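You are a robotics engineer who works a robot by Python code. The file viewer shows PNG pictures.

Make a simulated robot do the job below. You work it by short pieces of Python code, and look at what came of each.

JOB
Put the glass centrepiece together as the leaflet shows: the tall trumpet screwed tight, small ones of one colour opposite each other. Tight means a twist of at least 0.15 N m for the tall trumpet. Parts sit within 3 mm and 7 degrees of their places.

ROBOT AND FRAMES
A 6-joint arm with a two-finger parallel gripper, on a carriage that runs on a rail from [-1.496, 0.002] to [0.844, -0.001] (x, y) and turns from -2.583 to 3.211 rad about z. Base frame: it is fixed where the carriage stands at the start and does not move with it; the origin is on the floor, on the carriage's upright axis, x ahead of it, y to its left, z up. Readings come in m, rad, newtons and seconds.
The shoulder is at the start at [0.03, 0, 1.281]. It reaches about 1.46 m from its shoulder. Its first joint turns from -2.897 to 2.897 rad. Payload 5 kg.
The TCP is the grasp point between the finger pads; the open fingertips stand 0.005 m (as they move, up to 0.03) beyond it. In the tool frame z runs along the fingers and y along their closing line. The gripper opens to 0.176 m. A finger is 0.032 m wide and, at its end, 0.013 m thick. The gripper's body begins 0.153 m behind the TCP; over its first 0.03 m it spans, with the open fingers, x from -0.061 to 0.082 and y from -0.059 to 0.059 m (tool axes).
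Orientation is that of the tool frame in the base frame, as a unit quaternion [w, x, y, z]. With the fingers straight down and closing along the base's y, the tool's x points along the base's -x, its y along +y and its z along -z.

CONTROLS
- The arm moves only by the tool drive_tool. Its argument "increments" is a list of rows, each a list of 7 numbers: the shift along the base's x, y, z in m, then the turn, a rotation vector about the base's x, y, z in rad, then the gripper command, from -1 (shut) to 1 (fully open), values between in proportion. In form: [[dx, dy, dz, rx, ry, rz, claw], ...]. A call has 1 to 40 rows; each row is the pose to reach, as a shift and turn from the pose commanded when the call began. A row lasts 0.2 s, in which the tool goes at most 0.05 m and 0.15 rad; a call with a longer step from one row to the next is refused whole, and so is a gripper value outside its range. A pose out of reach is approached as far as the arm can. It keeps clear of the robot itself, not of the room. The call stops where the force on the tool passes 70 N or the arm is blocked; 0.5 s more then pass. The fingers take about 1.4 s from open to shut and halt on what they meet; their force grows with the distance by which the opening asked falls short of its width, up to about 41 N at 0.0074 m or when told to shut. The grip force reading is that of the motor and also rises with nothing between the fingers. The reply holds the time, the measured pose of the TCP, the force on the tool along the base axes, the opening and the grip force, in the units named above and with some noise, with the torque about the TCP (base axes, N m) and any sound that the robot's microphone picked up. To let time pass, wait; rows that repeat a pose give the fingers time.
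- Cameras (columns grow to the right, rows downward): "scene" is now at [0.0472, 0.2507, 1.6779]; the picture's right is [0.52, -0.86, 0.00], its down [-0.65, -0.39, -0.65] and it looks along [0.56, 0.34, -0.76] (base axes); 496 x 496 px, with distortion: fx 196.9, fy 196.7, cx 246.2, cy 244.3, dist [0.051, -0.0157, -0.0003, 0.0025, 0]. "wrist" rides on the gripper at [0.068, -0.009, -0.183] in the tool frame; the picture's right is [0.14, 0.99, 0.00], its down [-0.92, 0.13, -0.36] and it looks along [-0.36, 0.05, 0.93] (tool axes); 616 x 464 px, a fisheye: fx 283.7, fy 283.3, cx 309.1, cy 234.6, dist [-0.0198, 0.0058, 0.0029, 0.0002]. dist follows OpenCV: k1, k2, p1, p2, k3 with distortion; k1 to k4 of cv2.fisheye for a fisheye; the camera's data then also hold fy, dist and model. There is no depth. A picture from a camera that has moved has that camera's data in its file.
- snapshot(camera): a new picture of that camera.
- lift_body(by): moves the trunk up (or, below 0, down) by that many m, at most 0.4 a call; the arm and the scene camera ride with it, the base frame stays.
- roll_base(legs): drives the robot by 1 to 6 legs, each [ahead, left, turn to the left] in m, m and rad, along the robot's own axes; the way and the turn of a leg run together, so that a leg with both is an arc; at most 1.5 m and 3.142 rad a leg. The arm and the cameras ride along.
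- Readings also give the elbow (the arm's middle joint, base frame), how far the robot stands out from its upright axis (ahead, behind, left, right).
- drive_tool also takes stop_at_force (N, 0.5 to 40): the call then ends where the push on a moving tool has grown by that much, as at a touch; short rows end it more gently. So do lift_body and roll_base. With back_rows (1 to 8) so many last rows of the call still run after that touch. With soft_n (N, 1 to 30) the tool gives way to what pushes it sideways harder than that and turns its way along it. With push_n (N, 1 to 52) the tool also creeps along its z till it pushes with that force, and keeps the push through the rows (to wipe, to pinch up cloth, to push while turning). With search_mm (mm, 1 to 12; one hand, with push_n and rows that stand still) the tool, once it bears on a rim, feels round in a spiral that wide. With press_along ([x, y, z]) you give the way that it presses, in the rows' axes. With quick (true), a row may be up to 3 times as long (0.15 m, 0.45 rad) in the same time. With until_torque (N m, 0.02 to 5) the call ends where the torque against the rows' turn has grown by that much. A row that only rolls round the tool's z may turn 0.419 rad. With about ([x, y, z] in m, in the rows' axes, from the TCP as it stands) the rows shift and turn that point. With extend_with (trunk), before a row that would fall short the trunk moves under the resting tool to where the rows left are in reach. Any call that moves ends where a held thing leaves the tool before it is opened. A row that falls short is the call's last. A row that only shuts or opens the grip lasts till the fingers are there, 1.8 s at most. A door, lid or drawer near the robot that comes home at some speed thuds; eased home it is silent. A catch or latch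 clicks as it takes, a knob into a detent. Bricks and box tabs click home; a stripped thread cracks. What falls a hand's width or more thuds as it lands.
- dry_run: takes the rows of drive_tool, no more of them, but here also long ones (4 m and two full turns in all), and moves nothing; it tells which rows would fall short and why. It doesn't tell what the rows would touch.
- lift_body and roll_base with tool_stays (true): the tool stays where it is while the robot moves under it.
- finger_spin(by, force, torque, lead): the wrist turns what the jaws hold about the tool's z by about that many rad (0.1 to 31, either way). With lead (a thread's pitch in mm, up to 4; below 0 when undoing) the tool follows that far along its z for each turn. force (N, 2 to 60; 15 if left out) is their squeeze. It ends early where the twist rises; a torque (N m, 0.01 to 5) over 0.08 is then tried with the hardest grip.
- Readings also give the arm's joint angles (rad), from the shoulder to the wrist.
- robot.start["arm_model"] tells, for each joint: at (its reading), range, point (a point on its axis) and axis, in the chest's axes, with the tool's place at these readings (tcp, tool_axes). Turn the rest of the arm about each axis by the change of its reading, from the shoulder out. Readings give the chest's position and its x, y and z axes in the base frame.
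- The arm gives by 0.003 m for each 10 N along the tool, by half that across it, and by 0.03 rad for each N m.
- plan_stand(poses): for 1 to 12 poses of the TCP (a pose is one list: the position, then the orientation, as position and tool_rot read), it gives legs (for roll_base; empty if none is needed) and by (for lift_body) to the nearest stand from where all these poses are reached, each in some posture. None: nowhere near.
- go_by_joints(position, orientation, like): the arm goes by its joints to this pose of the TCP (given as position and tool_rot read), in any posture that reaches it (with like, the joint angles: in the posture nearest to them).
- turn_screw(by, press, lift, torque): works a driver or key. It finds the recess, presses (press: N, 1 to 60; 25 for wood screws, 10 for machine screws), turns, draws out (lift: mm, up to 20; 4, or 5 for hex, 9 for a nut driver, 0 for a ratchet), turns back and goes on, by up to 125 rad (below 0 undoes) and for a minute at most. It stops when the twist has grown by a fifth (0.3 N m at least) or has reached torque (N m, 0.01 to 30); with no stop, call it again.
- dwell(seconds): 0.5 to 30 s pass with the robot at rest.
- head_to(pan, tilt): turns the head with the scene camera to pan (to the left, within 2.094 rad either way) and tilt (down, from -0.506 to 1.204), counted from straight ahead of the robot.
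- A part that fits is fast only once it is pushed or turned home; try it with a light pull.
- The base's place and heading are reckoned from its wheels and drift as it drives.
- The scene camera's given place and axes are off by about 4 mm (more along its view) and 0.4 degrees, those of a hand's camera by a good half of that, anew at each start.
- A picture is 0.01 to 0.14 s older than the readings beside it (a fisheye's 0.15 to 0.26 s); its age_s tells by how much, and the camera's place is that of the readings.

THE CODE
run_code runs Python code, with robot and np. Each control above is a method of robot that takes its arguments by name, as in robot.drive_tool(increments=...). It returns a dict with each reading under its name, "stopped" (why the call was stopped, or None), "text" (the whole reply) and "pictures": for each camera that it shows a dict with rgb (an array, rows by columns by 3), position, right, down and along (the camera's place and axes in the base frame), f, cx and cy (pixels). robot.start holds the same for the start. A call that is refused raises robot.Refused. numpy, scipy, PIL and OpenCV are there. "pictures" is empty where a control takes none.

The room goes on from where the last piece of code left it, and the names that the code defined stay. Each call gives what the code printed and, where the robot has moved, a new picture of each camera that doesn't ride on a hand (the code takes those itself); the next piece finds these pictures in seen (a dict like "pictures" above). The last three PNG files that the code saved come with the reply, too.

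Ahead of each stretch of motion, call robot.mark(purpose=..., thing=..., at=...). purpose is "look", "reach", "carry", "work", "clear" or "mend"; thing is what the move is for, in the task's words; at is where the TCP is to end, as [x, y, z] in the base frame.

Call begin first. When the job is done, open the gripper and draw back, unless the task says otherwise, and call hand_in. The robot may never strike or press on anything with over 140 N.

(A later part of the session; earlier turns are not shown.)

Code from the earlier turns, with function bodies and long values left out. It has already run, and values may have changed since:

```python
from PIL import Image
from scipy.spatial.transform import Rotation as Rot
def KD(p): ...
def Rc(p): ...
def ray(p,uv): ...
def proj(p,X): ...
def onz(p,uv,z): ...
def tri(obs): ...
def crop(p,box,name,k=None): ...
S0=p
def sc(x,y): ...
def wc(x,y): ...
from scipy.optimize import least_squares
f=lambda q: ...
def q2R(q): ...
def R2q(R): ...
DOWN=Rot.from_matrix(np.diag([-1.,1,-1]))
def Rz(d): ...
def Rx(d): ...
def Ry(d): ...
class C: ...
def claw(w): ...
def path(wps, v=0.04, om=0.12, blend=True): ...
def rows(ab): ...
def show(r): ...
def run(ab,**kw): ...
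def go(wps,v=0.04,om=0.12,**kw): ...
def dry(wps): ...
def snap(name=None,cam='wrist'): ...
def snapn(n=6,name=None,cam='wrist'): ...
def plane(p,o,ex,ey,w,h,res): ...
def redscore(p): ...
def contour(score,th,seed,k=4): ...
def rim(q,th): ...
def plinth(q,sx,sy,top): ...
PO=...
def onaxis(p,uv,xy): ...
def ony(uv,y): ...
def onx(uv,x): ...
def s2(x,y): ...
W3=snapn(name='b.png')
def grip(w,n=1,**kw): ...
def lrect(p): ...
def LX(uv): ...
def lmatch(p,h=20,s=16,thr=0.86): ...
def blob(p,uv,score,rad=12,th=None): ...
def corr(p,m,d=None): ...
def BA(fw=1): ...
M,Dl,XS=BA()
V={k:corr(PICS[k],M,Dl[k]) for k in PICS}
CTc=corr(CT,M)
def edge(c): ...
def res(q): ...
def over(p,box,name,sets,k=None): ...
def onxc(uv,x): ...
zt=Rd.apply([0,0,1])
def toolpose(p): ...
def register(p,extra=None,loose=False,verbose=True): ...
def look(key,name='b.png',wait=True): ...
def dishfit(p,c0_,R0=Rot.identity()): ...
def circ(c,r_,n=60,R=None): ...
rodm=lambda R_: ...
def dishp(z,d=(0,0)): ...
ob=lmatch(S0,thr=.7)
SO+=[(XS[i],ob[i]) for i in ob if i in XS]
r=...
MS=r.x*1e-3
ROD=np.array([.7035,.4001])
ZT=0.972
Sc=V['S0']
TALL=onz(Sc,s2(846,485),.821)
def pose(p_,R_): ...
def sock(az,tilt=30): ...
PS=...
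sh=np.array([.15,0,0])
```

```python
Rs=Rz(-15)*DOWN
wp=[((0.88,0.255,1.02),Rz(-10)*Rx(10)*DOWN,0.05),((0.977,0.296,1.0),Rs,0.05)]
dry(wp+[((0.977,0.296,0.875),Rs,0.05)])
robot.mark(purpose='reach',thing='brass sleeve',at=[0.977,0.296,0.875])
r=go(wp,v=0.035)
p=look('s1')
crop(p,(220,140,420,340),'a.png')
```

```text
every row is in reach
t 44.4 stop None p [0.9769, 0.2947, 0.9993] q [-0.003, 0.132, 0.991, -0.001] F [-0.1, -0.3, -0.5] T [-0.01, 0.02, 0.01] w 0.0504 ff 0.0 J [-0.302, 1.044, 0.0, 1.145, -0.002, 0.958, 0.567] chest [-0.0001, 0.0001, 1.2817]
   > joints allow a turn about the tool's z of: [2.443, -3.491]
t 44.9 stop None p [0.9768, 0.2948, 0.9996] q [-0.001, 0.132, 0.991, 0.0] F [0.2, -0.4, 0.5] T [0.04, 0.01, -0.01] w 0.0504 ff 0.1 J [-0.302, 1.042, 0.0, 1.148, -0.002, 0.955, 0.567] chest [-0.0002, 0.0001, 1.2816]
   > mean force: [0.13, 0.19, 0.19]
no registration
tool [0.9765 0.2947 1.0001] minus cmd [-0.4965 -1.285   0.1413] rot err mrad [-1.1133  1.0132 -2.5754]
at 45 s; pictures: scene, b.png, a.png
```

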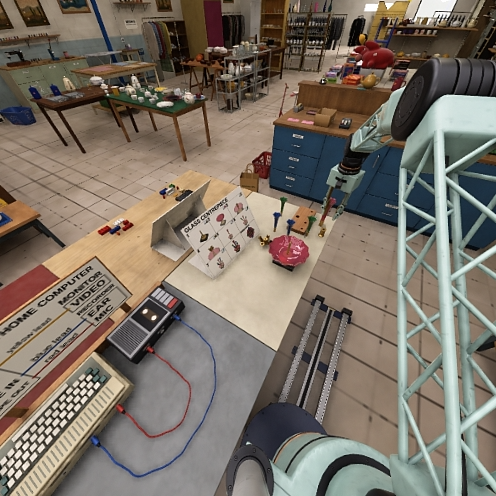

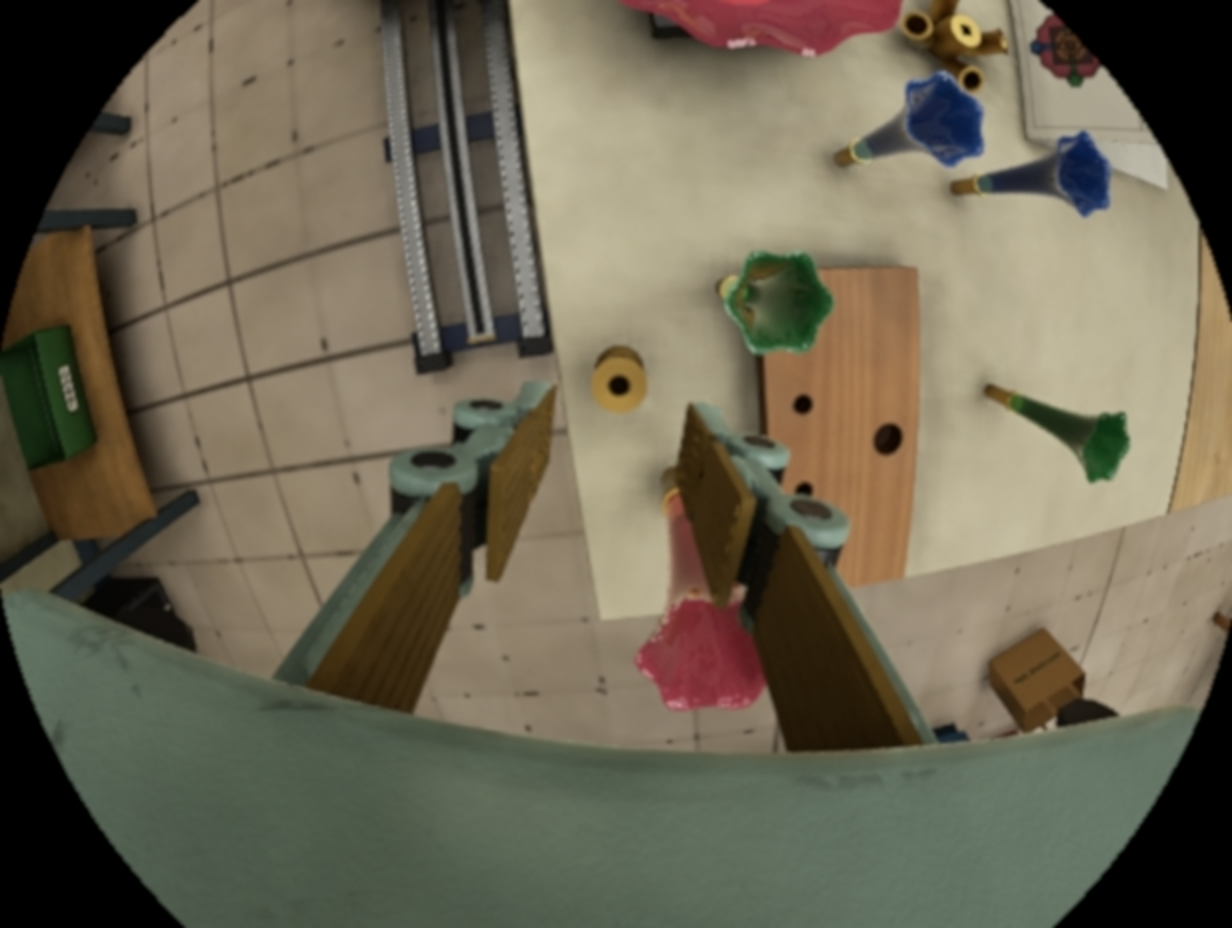

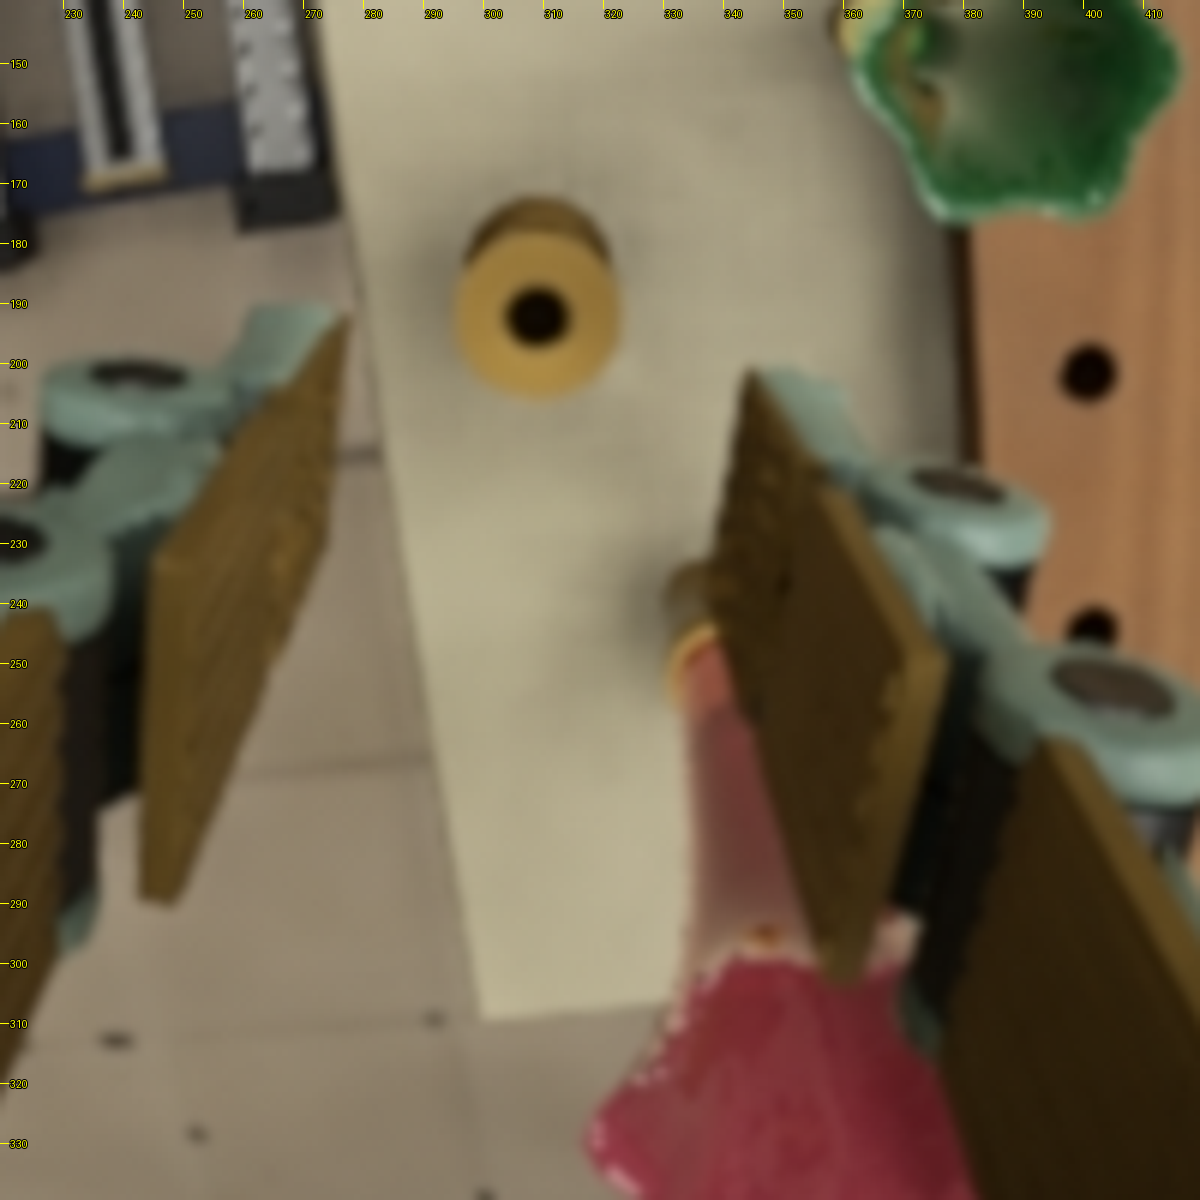

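```python
def dark(p,uv,th=-100,rad=12): return blob(p,uv,-p['rgb'][...,0].astype(float),rad=rad,th=th)
print('hub pred',proj(p,XS['hub']),dark(p,(483,15),-120))
c,a=dark(p,(309,192),-90); print(c,a)
SL,e_=tri([(p,c),(Sc,s2(883,531)),(V['W3'],(208.4,326.7))]); print(SL,e_,onz(p,c,.871),onz(p,c,.868))
dist=np.linalg.norm(SL-p['position']); print('bore',2*np.sqrt(a/np.pi)*dist/283.5,'flange',27.5*dist/283.5)
print('tall bell',tri([(p,(352,328)),(Sc,s2(962,190))]))
print('g2 bell',tri([(p,(389,151)),(V['W3'],(242,350)),(Sc,s2(747,403))]))
print('b2 bell',tri([(p,(472,59.5)),(V['W3'],(325,307.5)),(Sc,s2(490,442))]))
print('b1 bell',tri([(p,(541.5,86.5)),(Sc,s2(324,354))]))
print('g1 bell',tri([(p,(554,223)),(Sc,s2(405,168))]))
crop(p,(350,10,570,250),'a.png')
```

```text
hub pred [482.9415  13.2713] (array([482.6156,  14.67  ]), 14.208333333333334)
[309.1671 192.2863] 78.94444444444444
[0.9793 0.2951 0.8686] [0.0005, 0.0009, 0.001] [0.9791 0.2948 0.871 ] [0.9797 0.2947 0.868 ]
bore 0.011294528623925056 flange 0.030980252885638892
tall bell (array([1.0634, 0.322 , 1.0035]), [0.0024, 0.0024])
g2 bell (array([0.9334, 0.3671, 0.9523]), [0.0007, 0.0012, 0.0015])
b2 bell (array([0.8512, 0.4574, 0.9515]), [0.0009, 0.0009, 0.0015])
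b1 bell (array([0.868 , 0.5471, 0.9528]), [0.0012, 0.0012])
g1 bell (array([1.0179, 0.5737, 0.9547]), [0.0001, 0.0001])
at 45 s; pictures: a.png
```

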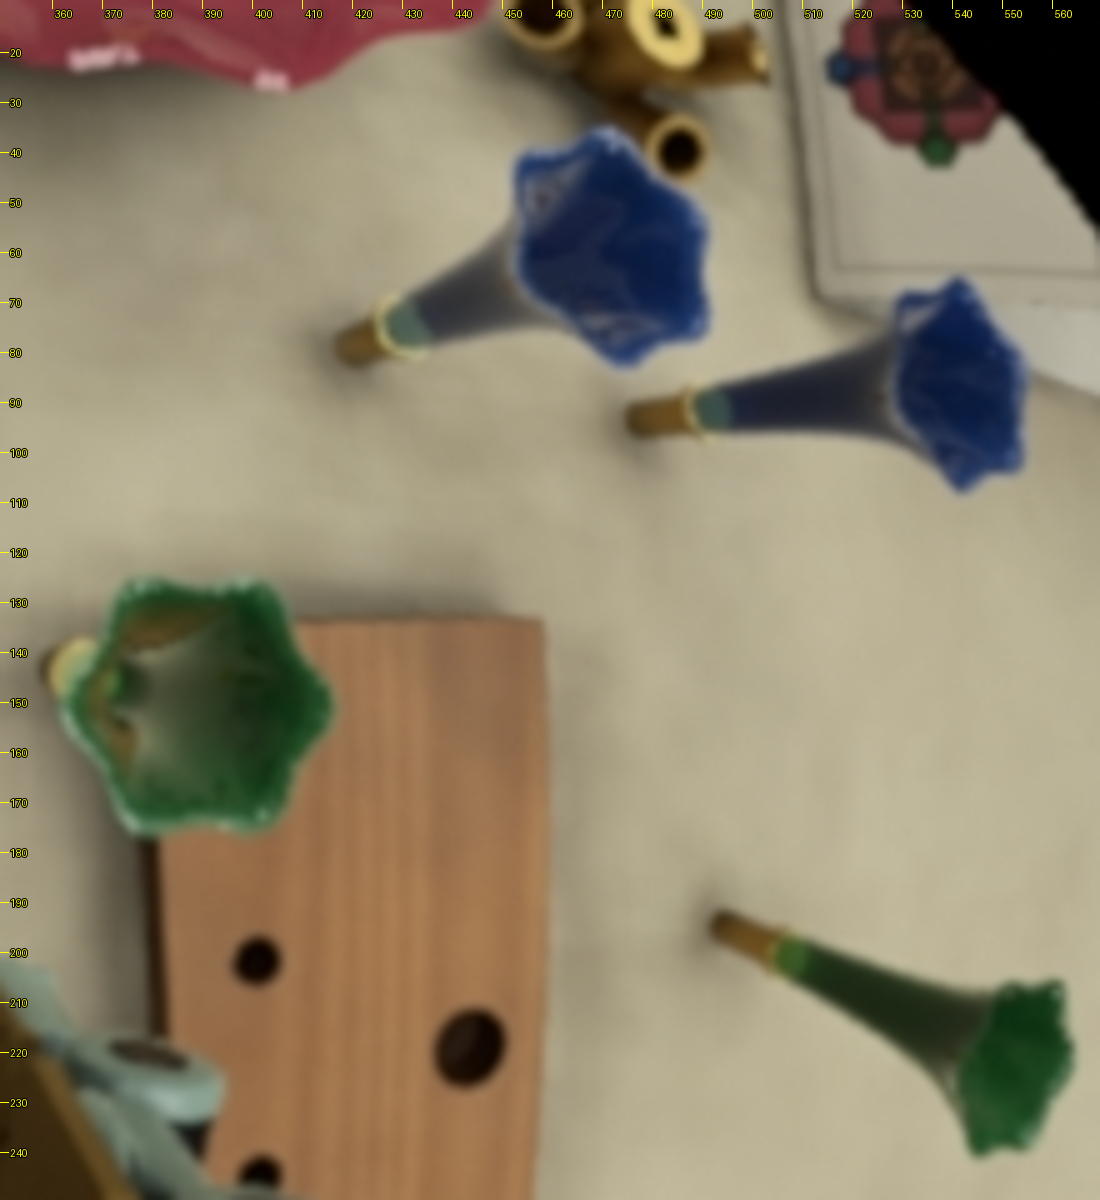

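```python
r=go([((0.9795,0.2958,0.873),Rs,0.046)],v=0.025)
p=look('s2',wait=False)
c,a=dark(p,proj(p,SL),-90); tp,tR=toolpose(p); X,e_=tri([(p,c),(V['s1'],(309.17,192.29)),(V['W3'],(208.4,326.7))]); print(X,e_,tR.inv().apply(onz(p,c,X[2])-tp),a)
crop(p,(250,150,380,280),'a.png')
```

```text
t 47.0 stop None p [0.9792, 0.2966, 0.8727] q [-0.001, 0.131, 0.991, 0.001] F [0.3, -0.3, 0.0] T [0.0, -0.04, 0.0] w 0.0471 ff 0.0 J [-0.302, 1.176, 0.0, 1.134, 0.002, 0.833, 0.564] chest [-0.0002, 0.0, 1.2817]
   > joints allow a turn about the tool's z of: [2.443, -3.491]
no registration
tool [0.9796 0.295  0.8714] minus cmd [ 0.1193 -0.7733 -1.5641] rot err mrad [ 2.9049 -2.3637 -2.9077]
[0.9795 0.2943 0.8664] [0.0011, 0.0007, 0.0004] [ 0.0006 -0.0017  0.005 ] 254.625
at 47 s; pictures: scene, b.png, a.png
```

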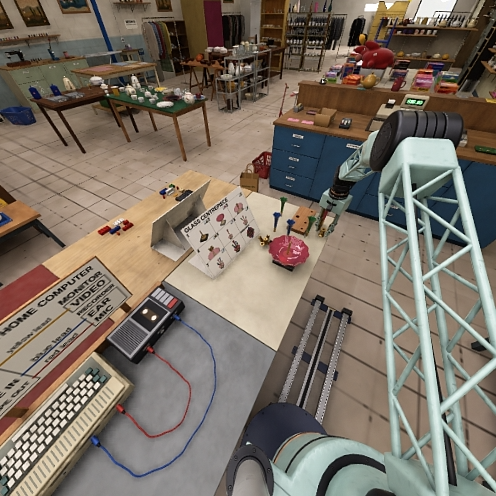

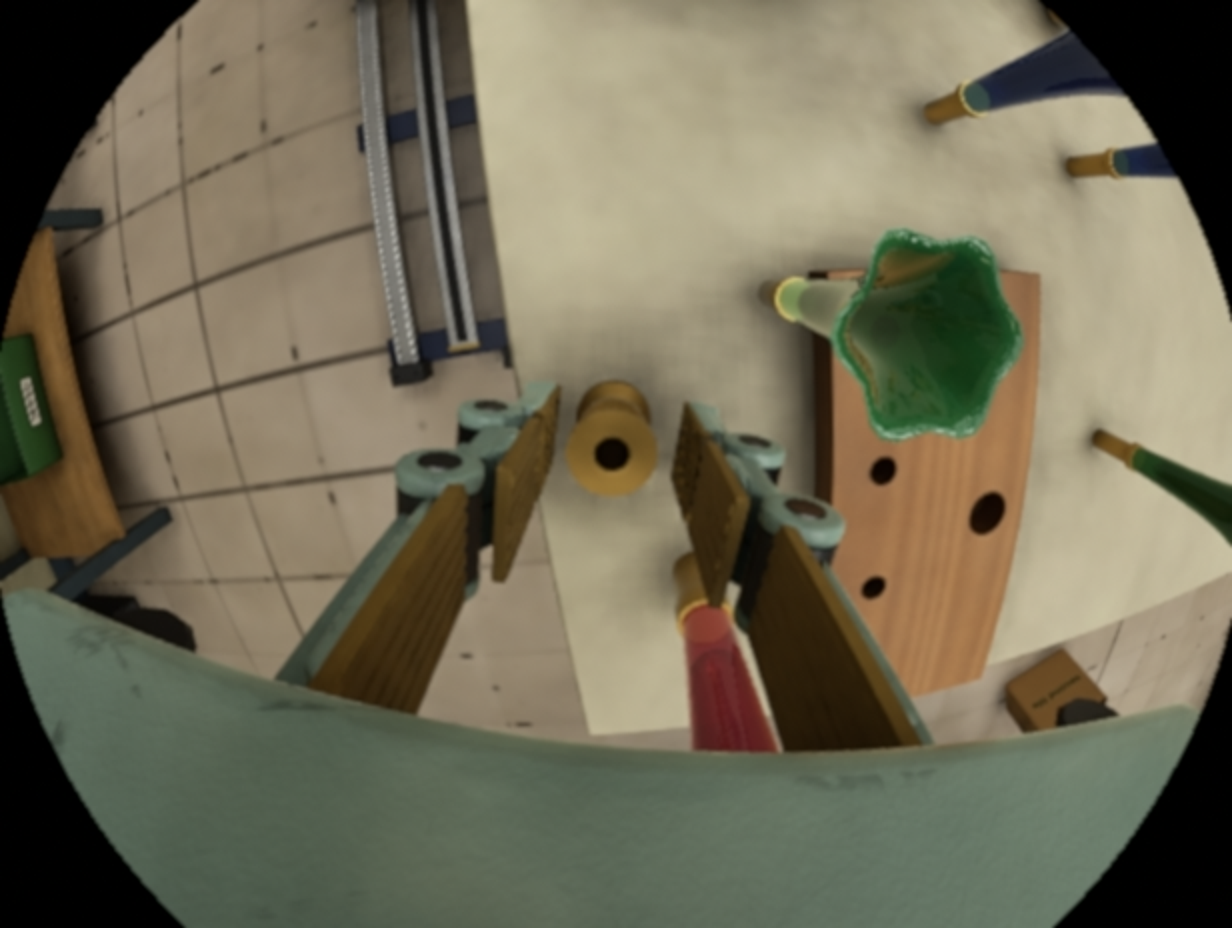

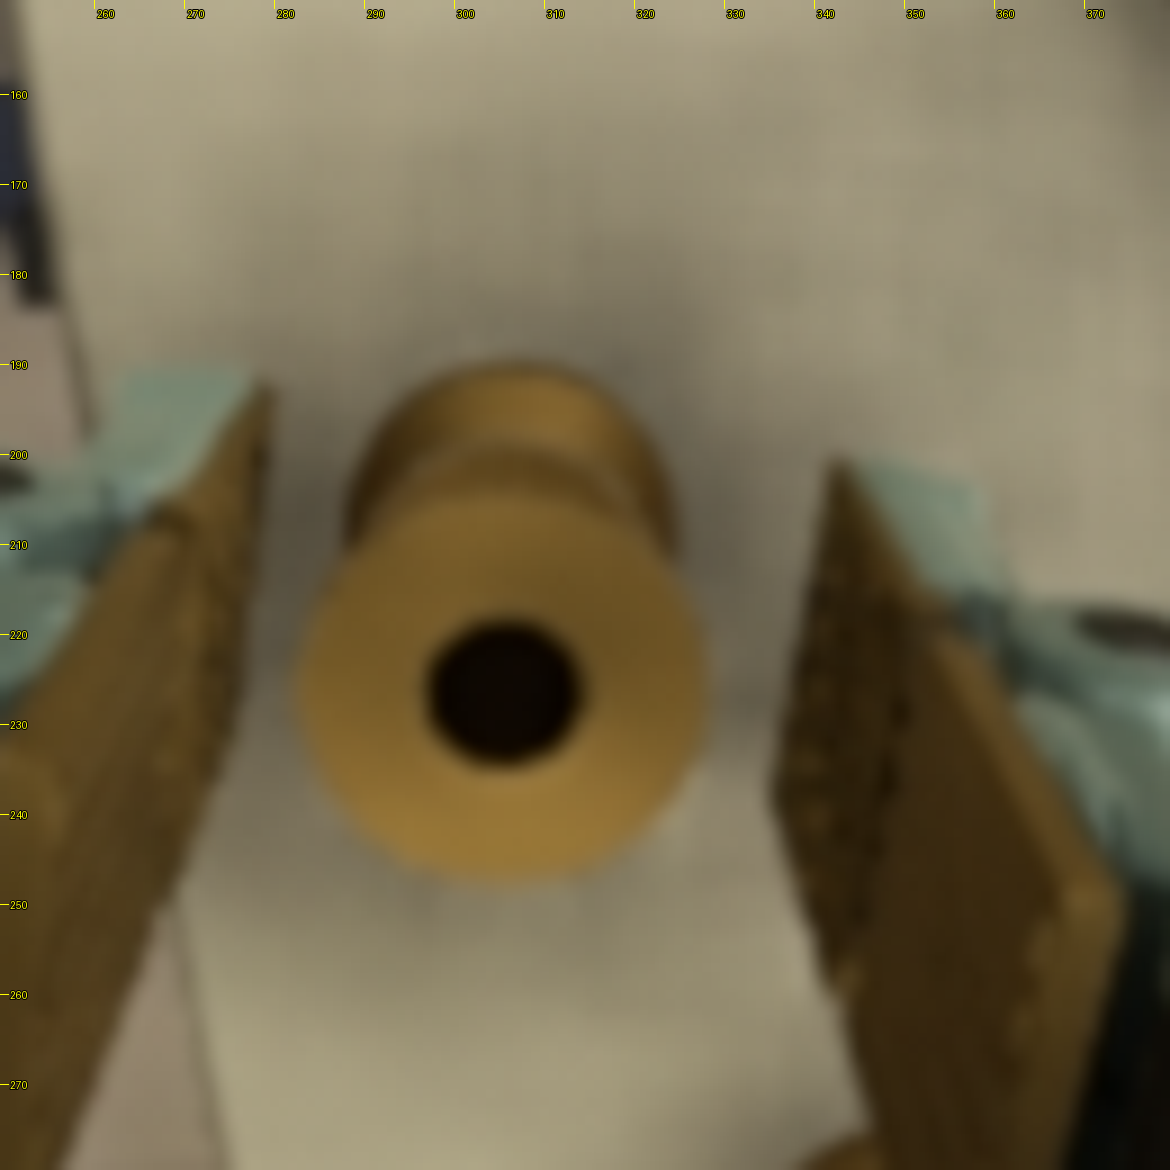

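```python
pp=C.p+Rs.apply([0,-.0013,0])
r=run([(pp,Rs,0.04),(pp,Rs,0.034),(pp,Rs,0.028),(pp,Rs,0.0)])
p=look('s3',wait=False)
crop(p,(250,150,380,280),'a.png')
```

```text
t 48.1 stop None p [0.9803, 0.2945, 0.8721] q [-0.001, 0.131, 0.991, 0.001] F [0.1, 0.3, 1.1] T [0.0, -0.04, -0.01] w 0.0301 ff 38.1 J [-0.3, 1.176, 0.0, 1.134, 0.002, 0.831, 0.562] chest [-0.0002, 0.0001, 1.2816]
   > mean force: [-0.33, -0.05, -0.25]
   > joints allow a turn about the tool's z of: [2.443, -3.491]
no registration
tool [0.9804 0.2938 0.8718] minus cmd [ 1.207  -0.7797 -1.1541] rot err mrad [ 1.8436 -0.9113 -0.9744]
at 48 s; pictures: scene, b.png, a.png
```

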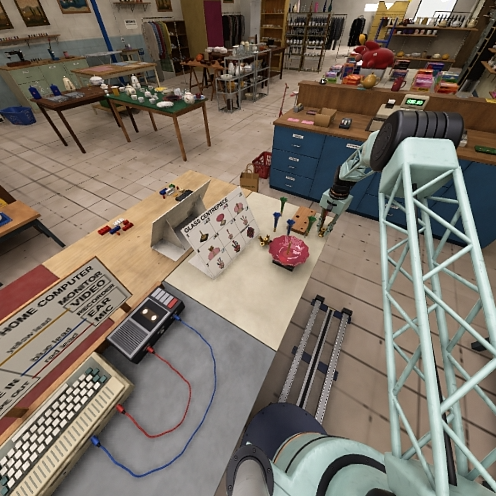

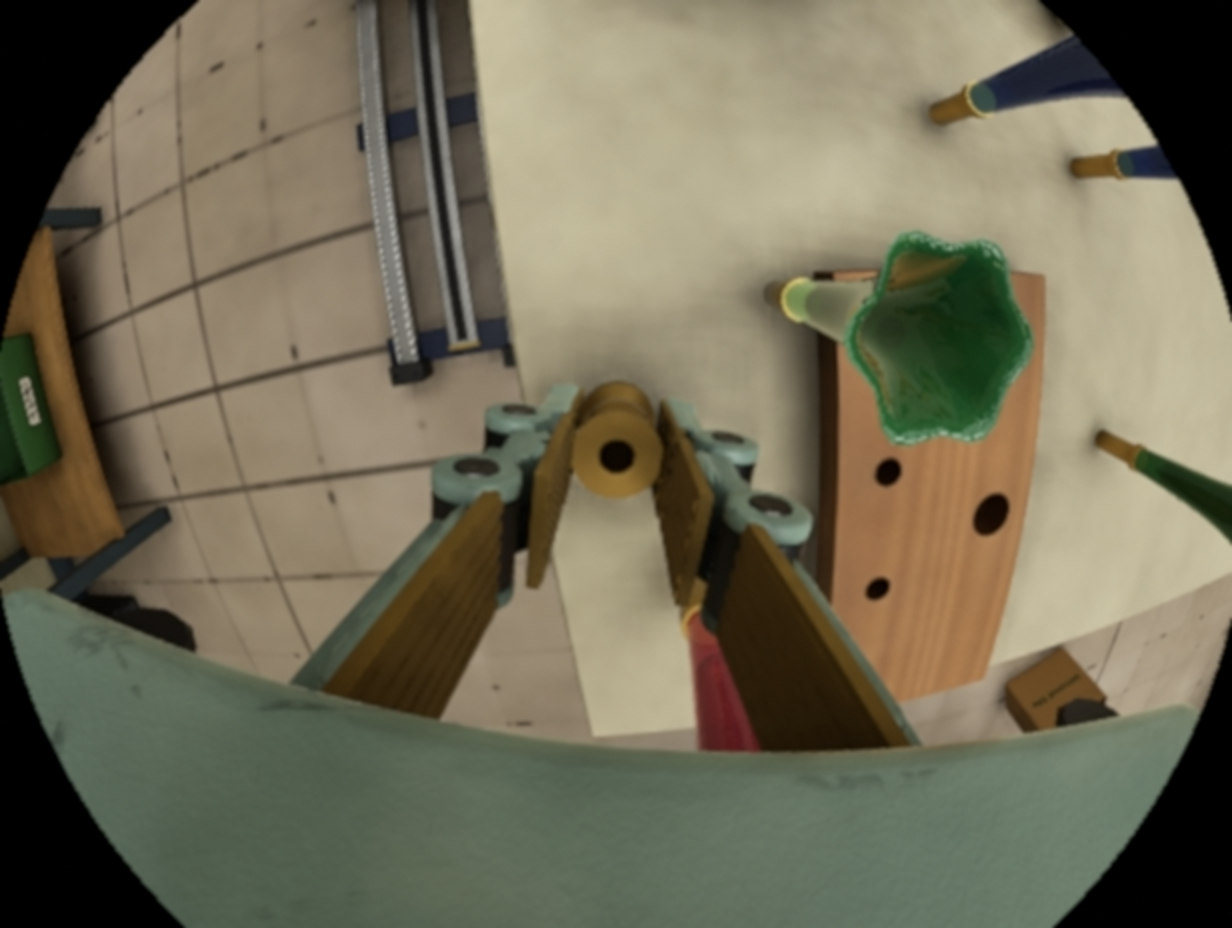

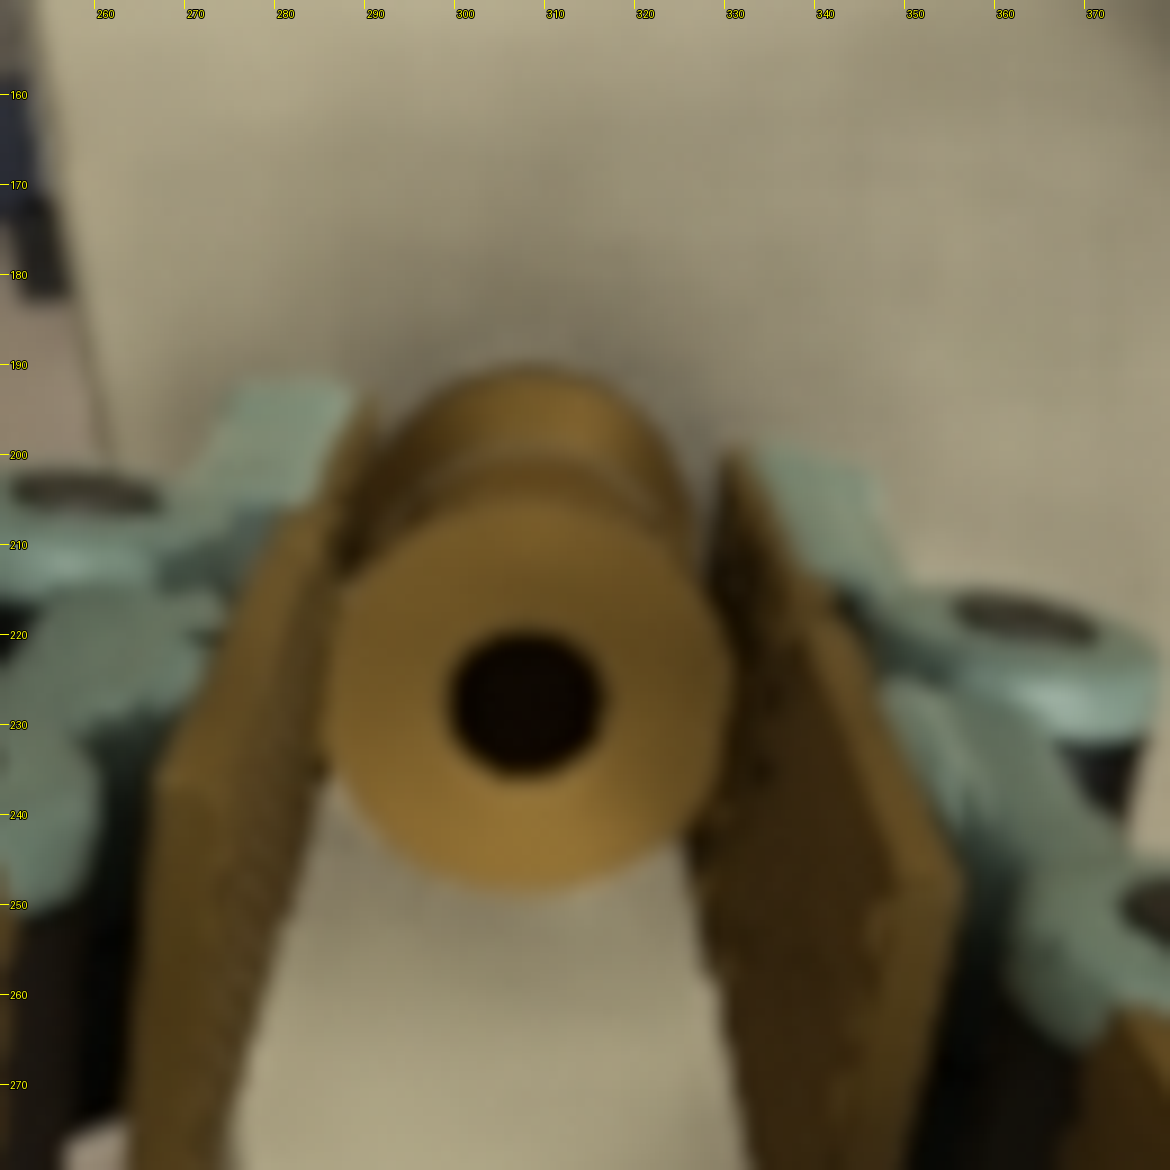

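```python
robot.mark(purpose='carry',thing='brass sleeve',at=[*ROD,0.925])
r=go([((0.979,0.2945,1.055),Rs,0),((*ROD,1.06),DOWN,0),((*ROD,1.032),DOWN,0)],v=0.03)
p=look('s4')
def sleeve_in_hand(p):
    c,a=dark(p,(308,228),-60,rad=14); return c,onz(CTc,c,0.0045)
c,s_t=sleeve_in_hand(p); print(c,s_t,sleeve_in_hand(V['s3'])); tp,tR=toolpose(p); print('bottom',tp+tR.apply(s_t+[0,0,.0465]))
over(p,(265,160,355,260),'a.png',[(rodm(ROD)[2::1],'cyan'),(circ(tp+tR.apply(s_t),.0155,R=tR),'lime'),(circ(tp+tR.apply(s_t+[0,0,.0465]),.0155,R=tR),'yellow')])
```

```text
t 52.4 stop None p [0.7009, 0.4, 1.0323] q [0.001, -0.002, 1.0, -0.002] F [-0.4, 0.1, -0.5] T [0.02, -0.05, 0.0] w 0.0301 ff 39.1 J [-0.538, 0.75, 0.0, 1.782, -0.003, 0.609, 0.536] chest [-0.0003, -0.0001, 1.2816]
   > joints allow a turn about the tool's z of: [2.443, -3.491]
t 52.9 stop None p [0.7012, 0.4001, 1.0324] q [0.001, -0.002, 1.0, -0.002] F [0.4, -0.2, -0.9] T [-0.02, 0.01, 0.04] w 0.0301 ff 38.6 J [-0.538, 0.75, 0.0, 1.782, -0.003, 0.609, 0.536] chest [-0.0002, 0.0001, 1.2816]
   > mean force: [0.27, 0.21, -0.89]
reg 14 [-0.9  0.5 -1.  -0.5  0.7  1. ] rms 0.1
tool [0.702  0.3992 1.032 ] minus cmd [-1.4961 -0.9024  0.0144] rot err mrad [ 1.1786 -2.1553  2.262 ]
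[308.0596 227.2975] [ 0.0002 -0.      0.0045] (array([308.0324, 227.4827]), array([ 0.0001, -0.    ,  0.0045]))
bottom [0.7019 0.3992 0.981 ]
at 53 s; pictures: scene, b.png, a.png
```

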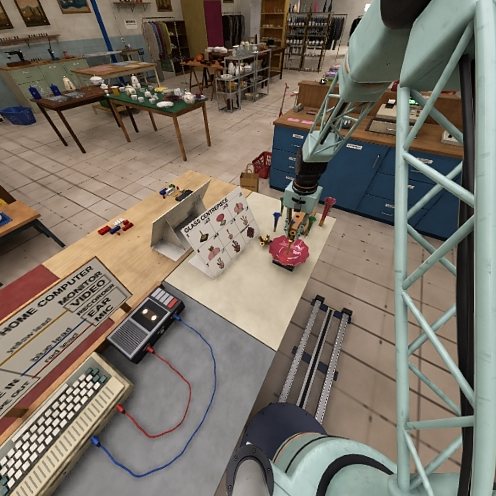

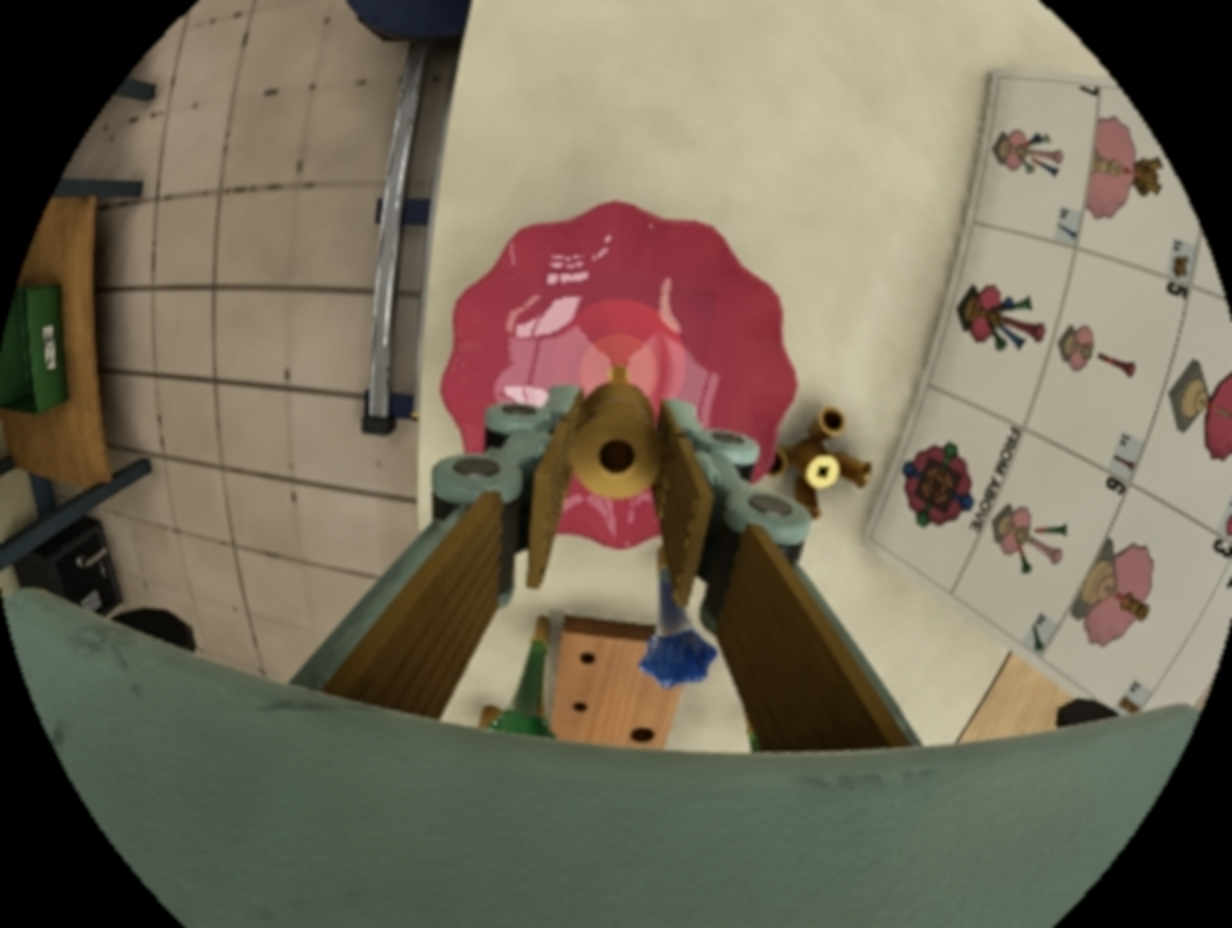

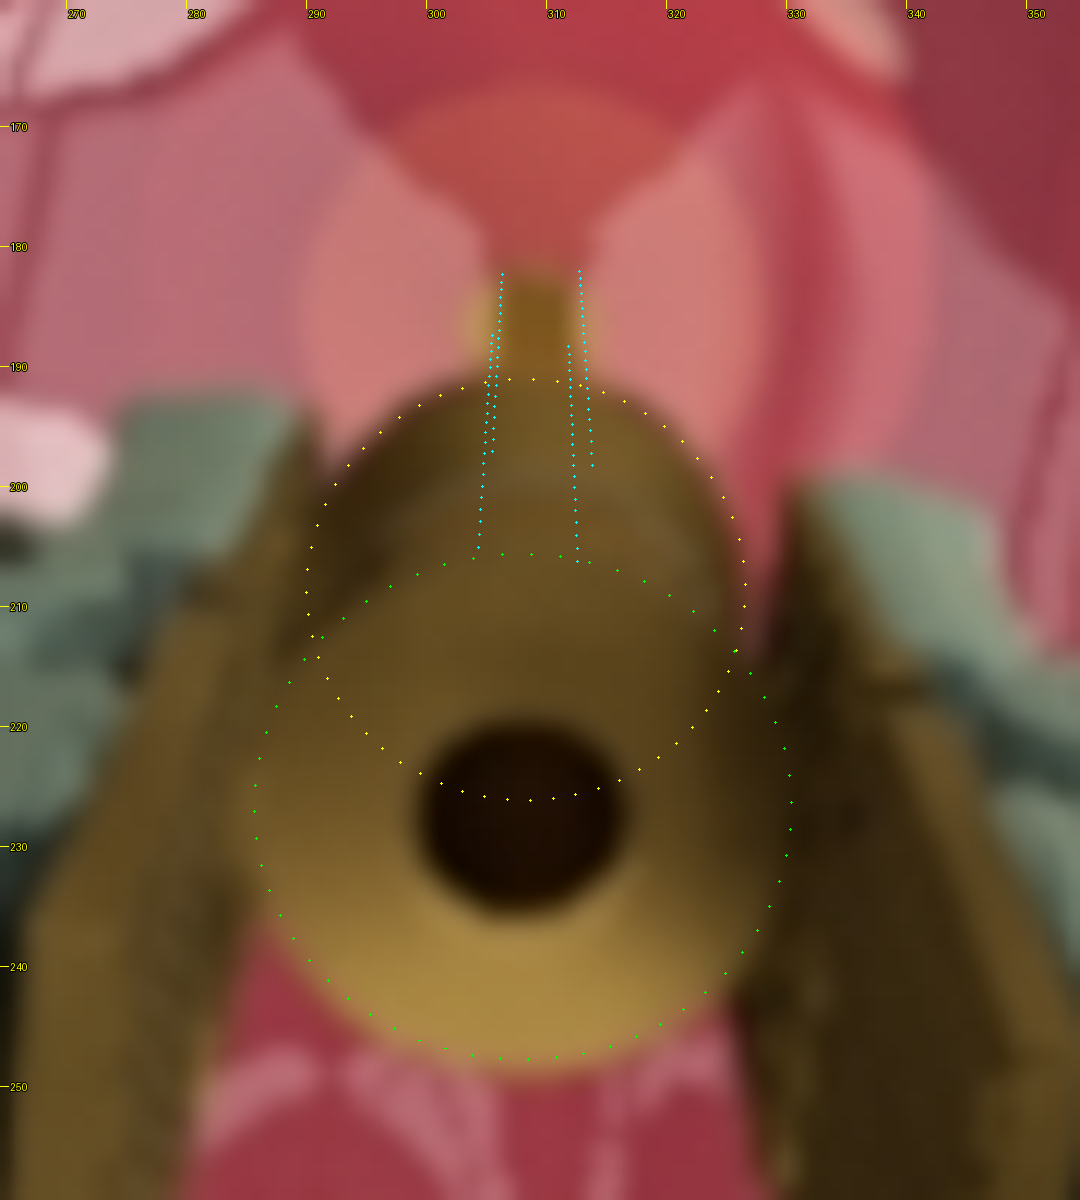

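```python
xy=ROD+[.0011,.0005]
r=go([((*xy,1.025),DOWN,0),((*xy,0.924),DOWN,0)],v=0.005,stop_at_force=4)
p=look('s5')
c,s_t2=sleeve_in_hand(p); print(c,s_t2); tp,tR=toolpose(p); print('bottom',tp+tR.apply(s_t+[0,0,.0465]))
over(p,(255,170,365,280),'a.png',[(circ([*ROD,ZT],.003),'cyan'),(circ(tp+tR.apply(s_t),.0155,R=tR),'lime'),(circ(tp+tR.apply(s_t+[0,0,.0465]),.0155,R=tR),'yellow')])
```

```text
t 58.3 stop stopped in row 24: the force on the tool changed by as much as was asked; the commanded pose now lies on the row's line, as far along as the tool got p [0.7042, 0.4014, 0.9275] q [0.001, -0.002, 1.0, -0.001] F [0.0, 0.2, 0.7] T [0.0, 0.01, -0.01] w 0.0288 ff 33.7 J [-0.538, 0.883, 0.0, 1.787, -0.003, 0.471, 0.538] chest [-0.0002, 0.0001, 1.2816]
   > joints allow a turn about the tool's z of: [2.443, -3.491]
   > stopped in row 24: the force on the tool changed by as much as was asked; the commanded pose now lies on the row's line, as far along as the tool got
t 58.8 stop None p [0.7042, 0.4014, 0.9275] q [0.001, -0.002, 1.0, -0.001] F [-0.3, 0.5, -0.3] T [0.01, 0.05, -0.05] w 0.0288 ff 33.8 J [-0.538, 0.883, 0.0, 1.787, -0.003, 0.471, 0.536] chest [-0.0002, 0.0001, 1.2816]
   > mean force: [-0.2, -0.5, -0.21]
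reg 6 [-0.9  0.1  0.1  0.1  0.4  1.3] rms 0.07
tool [0.704  0.4015 0.9268] minus cmd [-0.163   0.1417 -0.7401] rot err mrad [ 2.7762  0.7107 -2.4659]
[314.3077 225.5157] [0.0021 0.0041 0.0045]
bottom [0.7039 0.4016 0.8758]
at 59 s; pictures: scene, b.png, a.png
```

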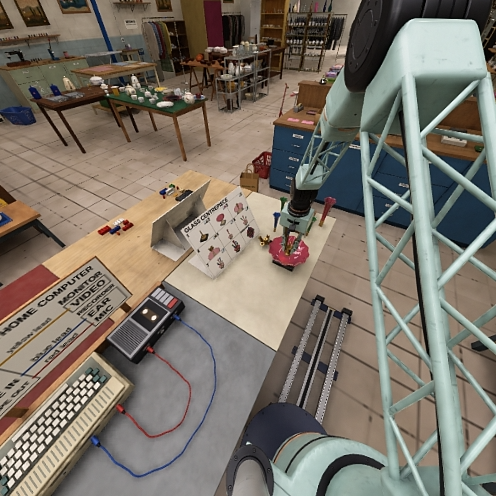

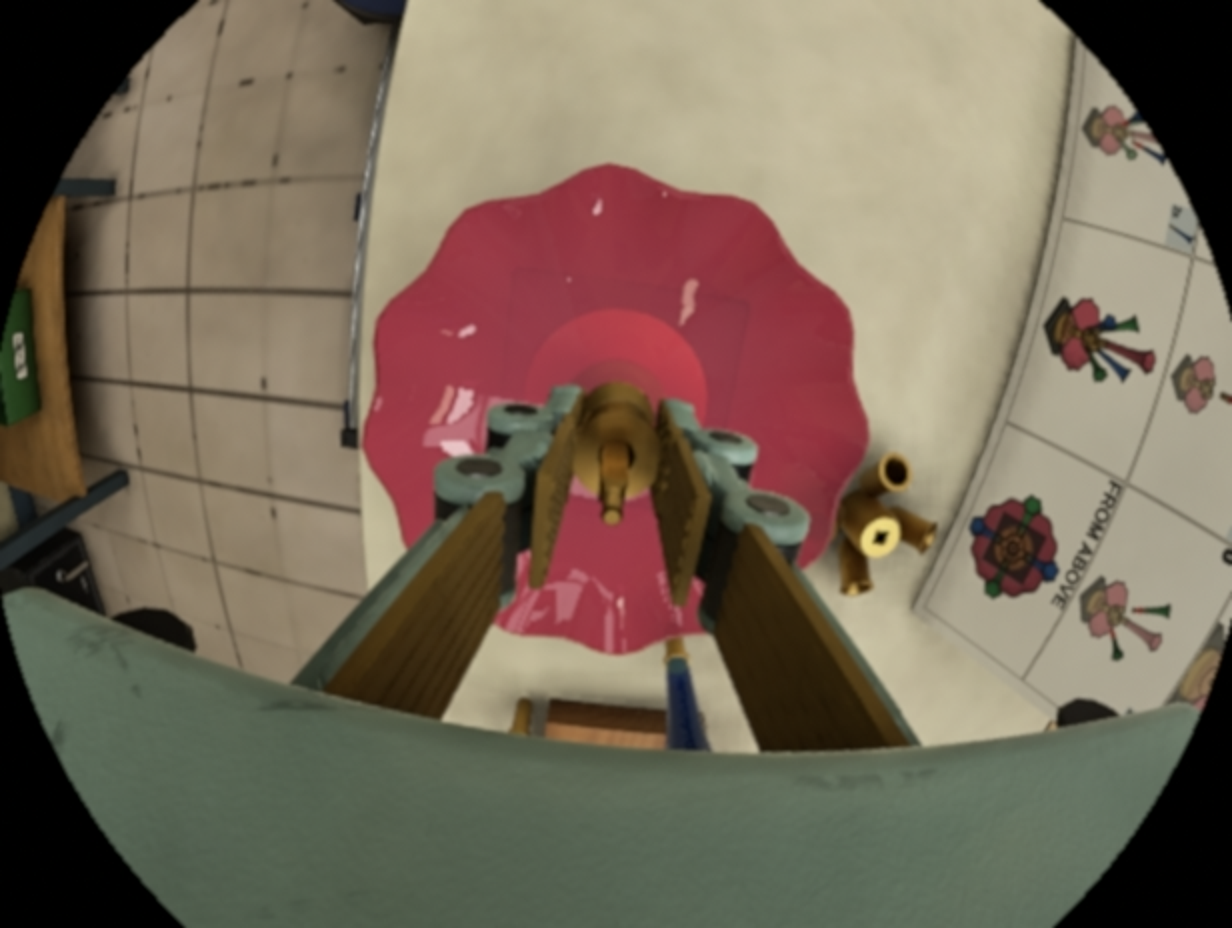

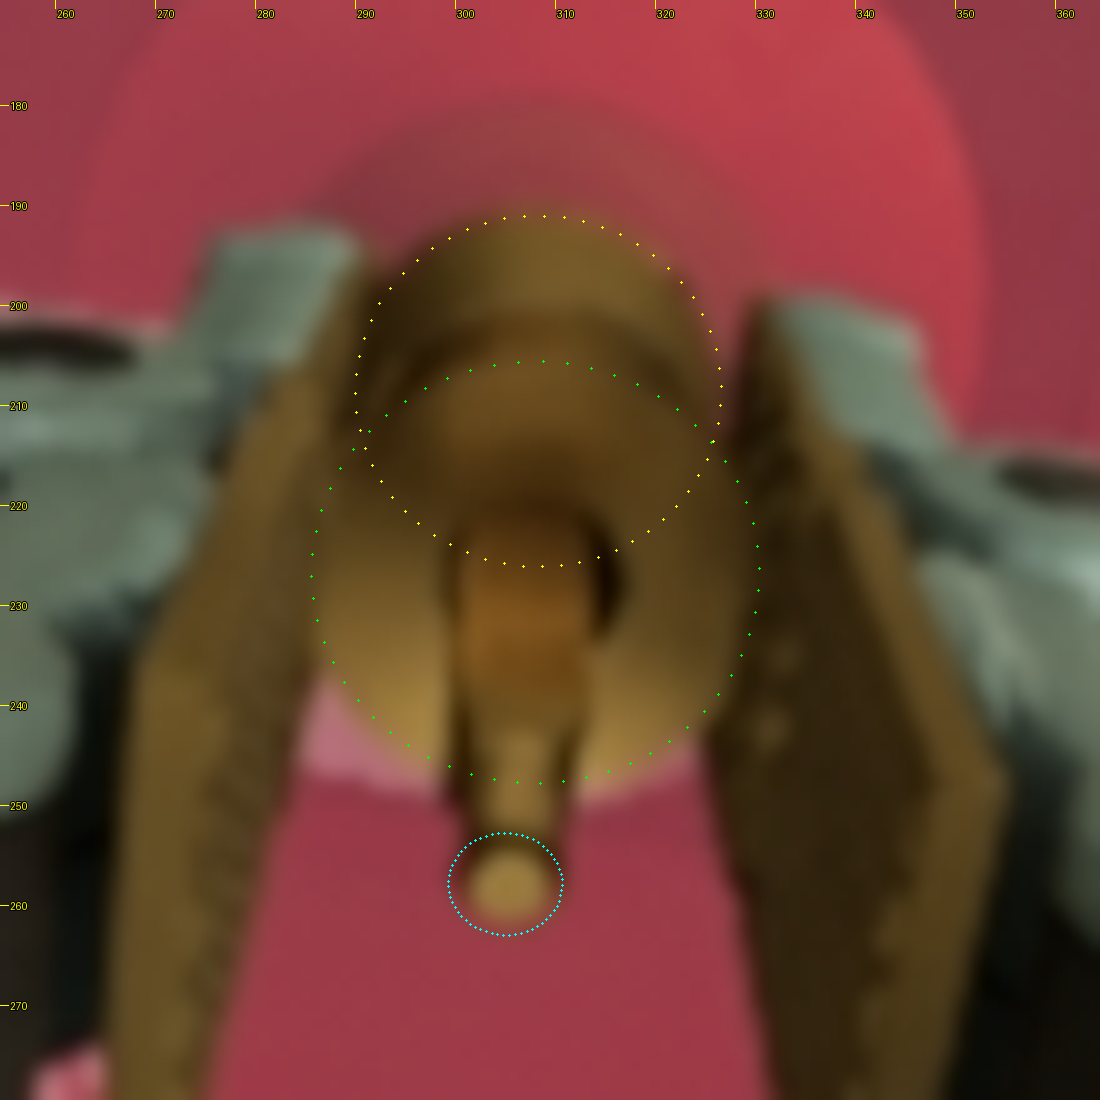

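```python
HB=XS['hub']; from PIL import ImageDraw
def sheet(keys,center,name,rad=36,k=7,sets=(),cols=3):
    tiles=[];S=2*rad*k
    im=Image.new('RGB',(S*cols,S*((len(keys)+cols-1)//cols)))
    for i,key in enumerate(keys):
        u,v=np.round(proj(V[key],center)).astype(int); box=(u-rad,v-rad,u+rad,v+rad)
        over(V[key],box,'/tmp/t.jpg',sets,k); im.paste(Image.open('/tmp/t.jpg'),((i%cols)*S,(i//cols)*S))
    im.save(name)
sheet(['W1','W2','W5','W7','s5','s1'],HB-[0,0,.012],'a.png',rad=42,k=6)
```

```text
at 59 s; pictures: a.png
```

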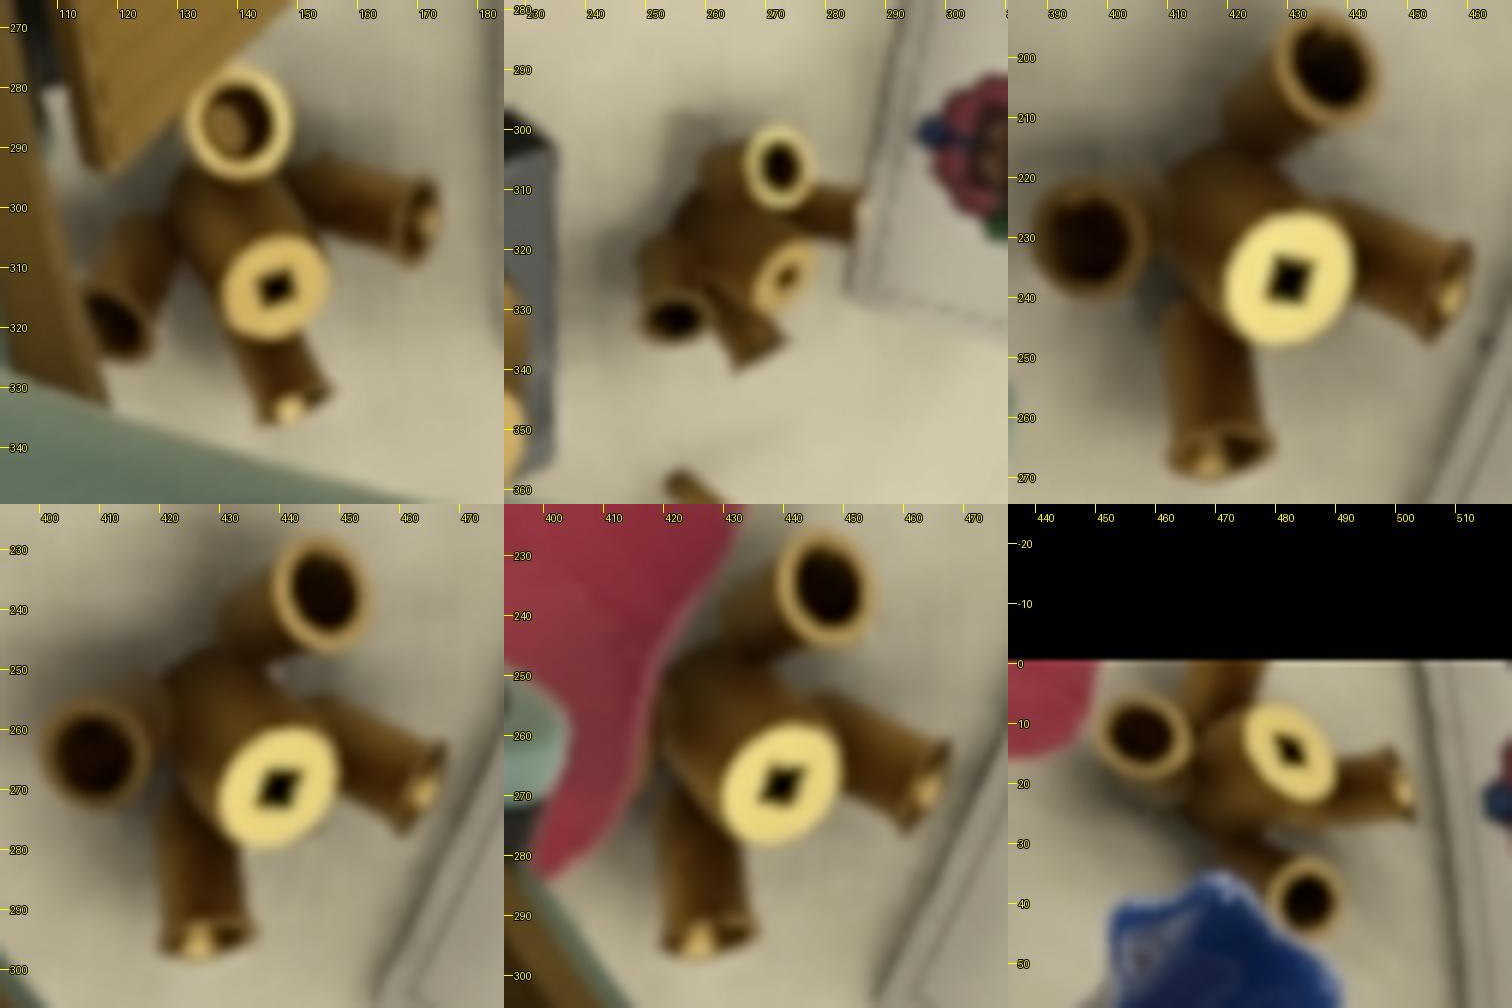

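```python
HO=[('W1',180,(140.4,286.1),1),('W1',270,(119.8,320),.7),('W1',90,(170.7,302.8),.5),('W1',0,(149.8,333.5),.5),
('W2',180,(272.4,306.1),1),('W2',270,(254.8,331.3),1),
('W5',180,(436.5,201.8),1),('W5',270,(397.2,230.1),1),('W5',0,(418.9,266),.7),('W5',90,(456.8,239.3),.5),
('W7',180,(447,237.5),1),('W7',270,(409.4,263.9),1),('s5',180,(447,235.8),1),('s1',270,(458,12.2),1),('s1',0,(484.9,39.4),1)]
def mouth(q,az): return np.array([q[0]+q[2]*np.cos(np.radians(az+q[4])),q[1]+q[2]*np.sin(np.radians(az+q[4])),q[3]])
r=least_squares(lambda q:np.concatenate([w_*(proj(V[k],mouth(q,az))-uv) for k,az,uv,w_ in HO]),[.754,.553,.035,.85,0],loss='soft_l1'); hq=r.x; print(hq,r.fun.round(1))
def hubm(c,yaw,tilt=30,RM=None,DZ=None):
    RM=RM or hq[2]; DZ=hq[3]-HB[2] if DZ is None else DZ; o=[circ(c,.0135)]
    for az in np.array([0,90,180,270])+yaw:
        m=np.array(c)+[RM*np.cos(np.radians(az)),RM*np.sin(np.radians(az)),DZ]; S=sock(az,tilt)
        o+=[circ(m,.0105,30,S),circ(m-S.apply([0,0,.026]),.0085,30,S),[m-S.apply([0,0,s]) for s in np.arange(0,.03,.003)]]
    return np.vstack(o)
sheet(['W1','W2','W5','W7','W9','s1'],HB-[0,0,.012],'a.png',rad=42,k=6,sets=[(hubm(HB,hq[4],32),'cyan')])
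```

```text
[0.7545 0.5536 0.0365 0.848  0.1458] [-0.  -0.4 -0.6 -0.7 -0.4 -0.3 -0.1 -0.5 -0.3  0.  -0.2 -0.   0.4  0.5
 -0.2  0.6 -0.  -0.2 -0.4  0.   0.1  0.  -0.3  0.5  0.2  0.   0.2 -0.6
  0.4 -0.1]
at 59 s; pictures: a.png
```

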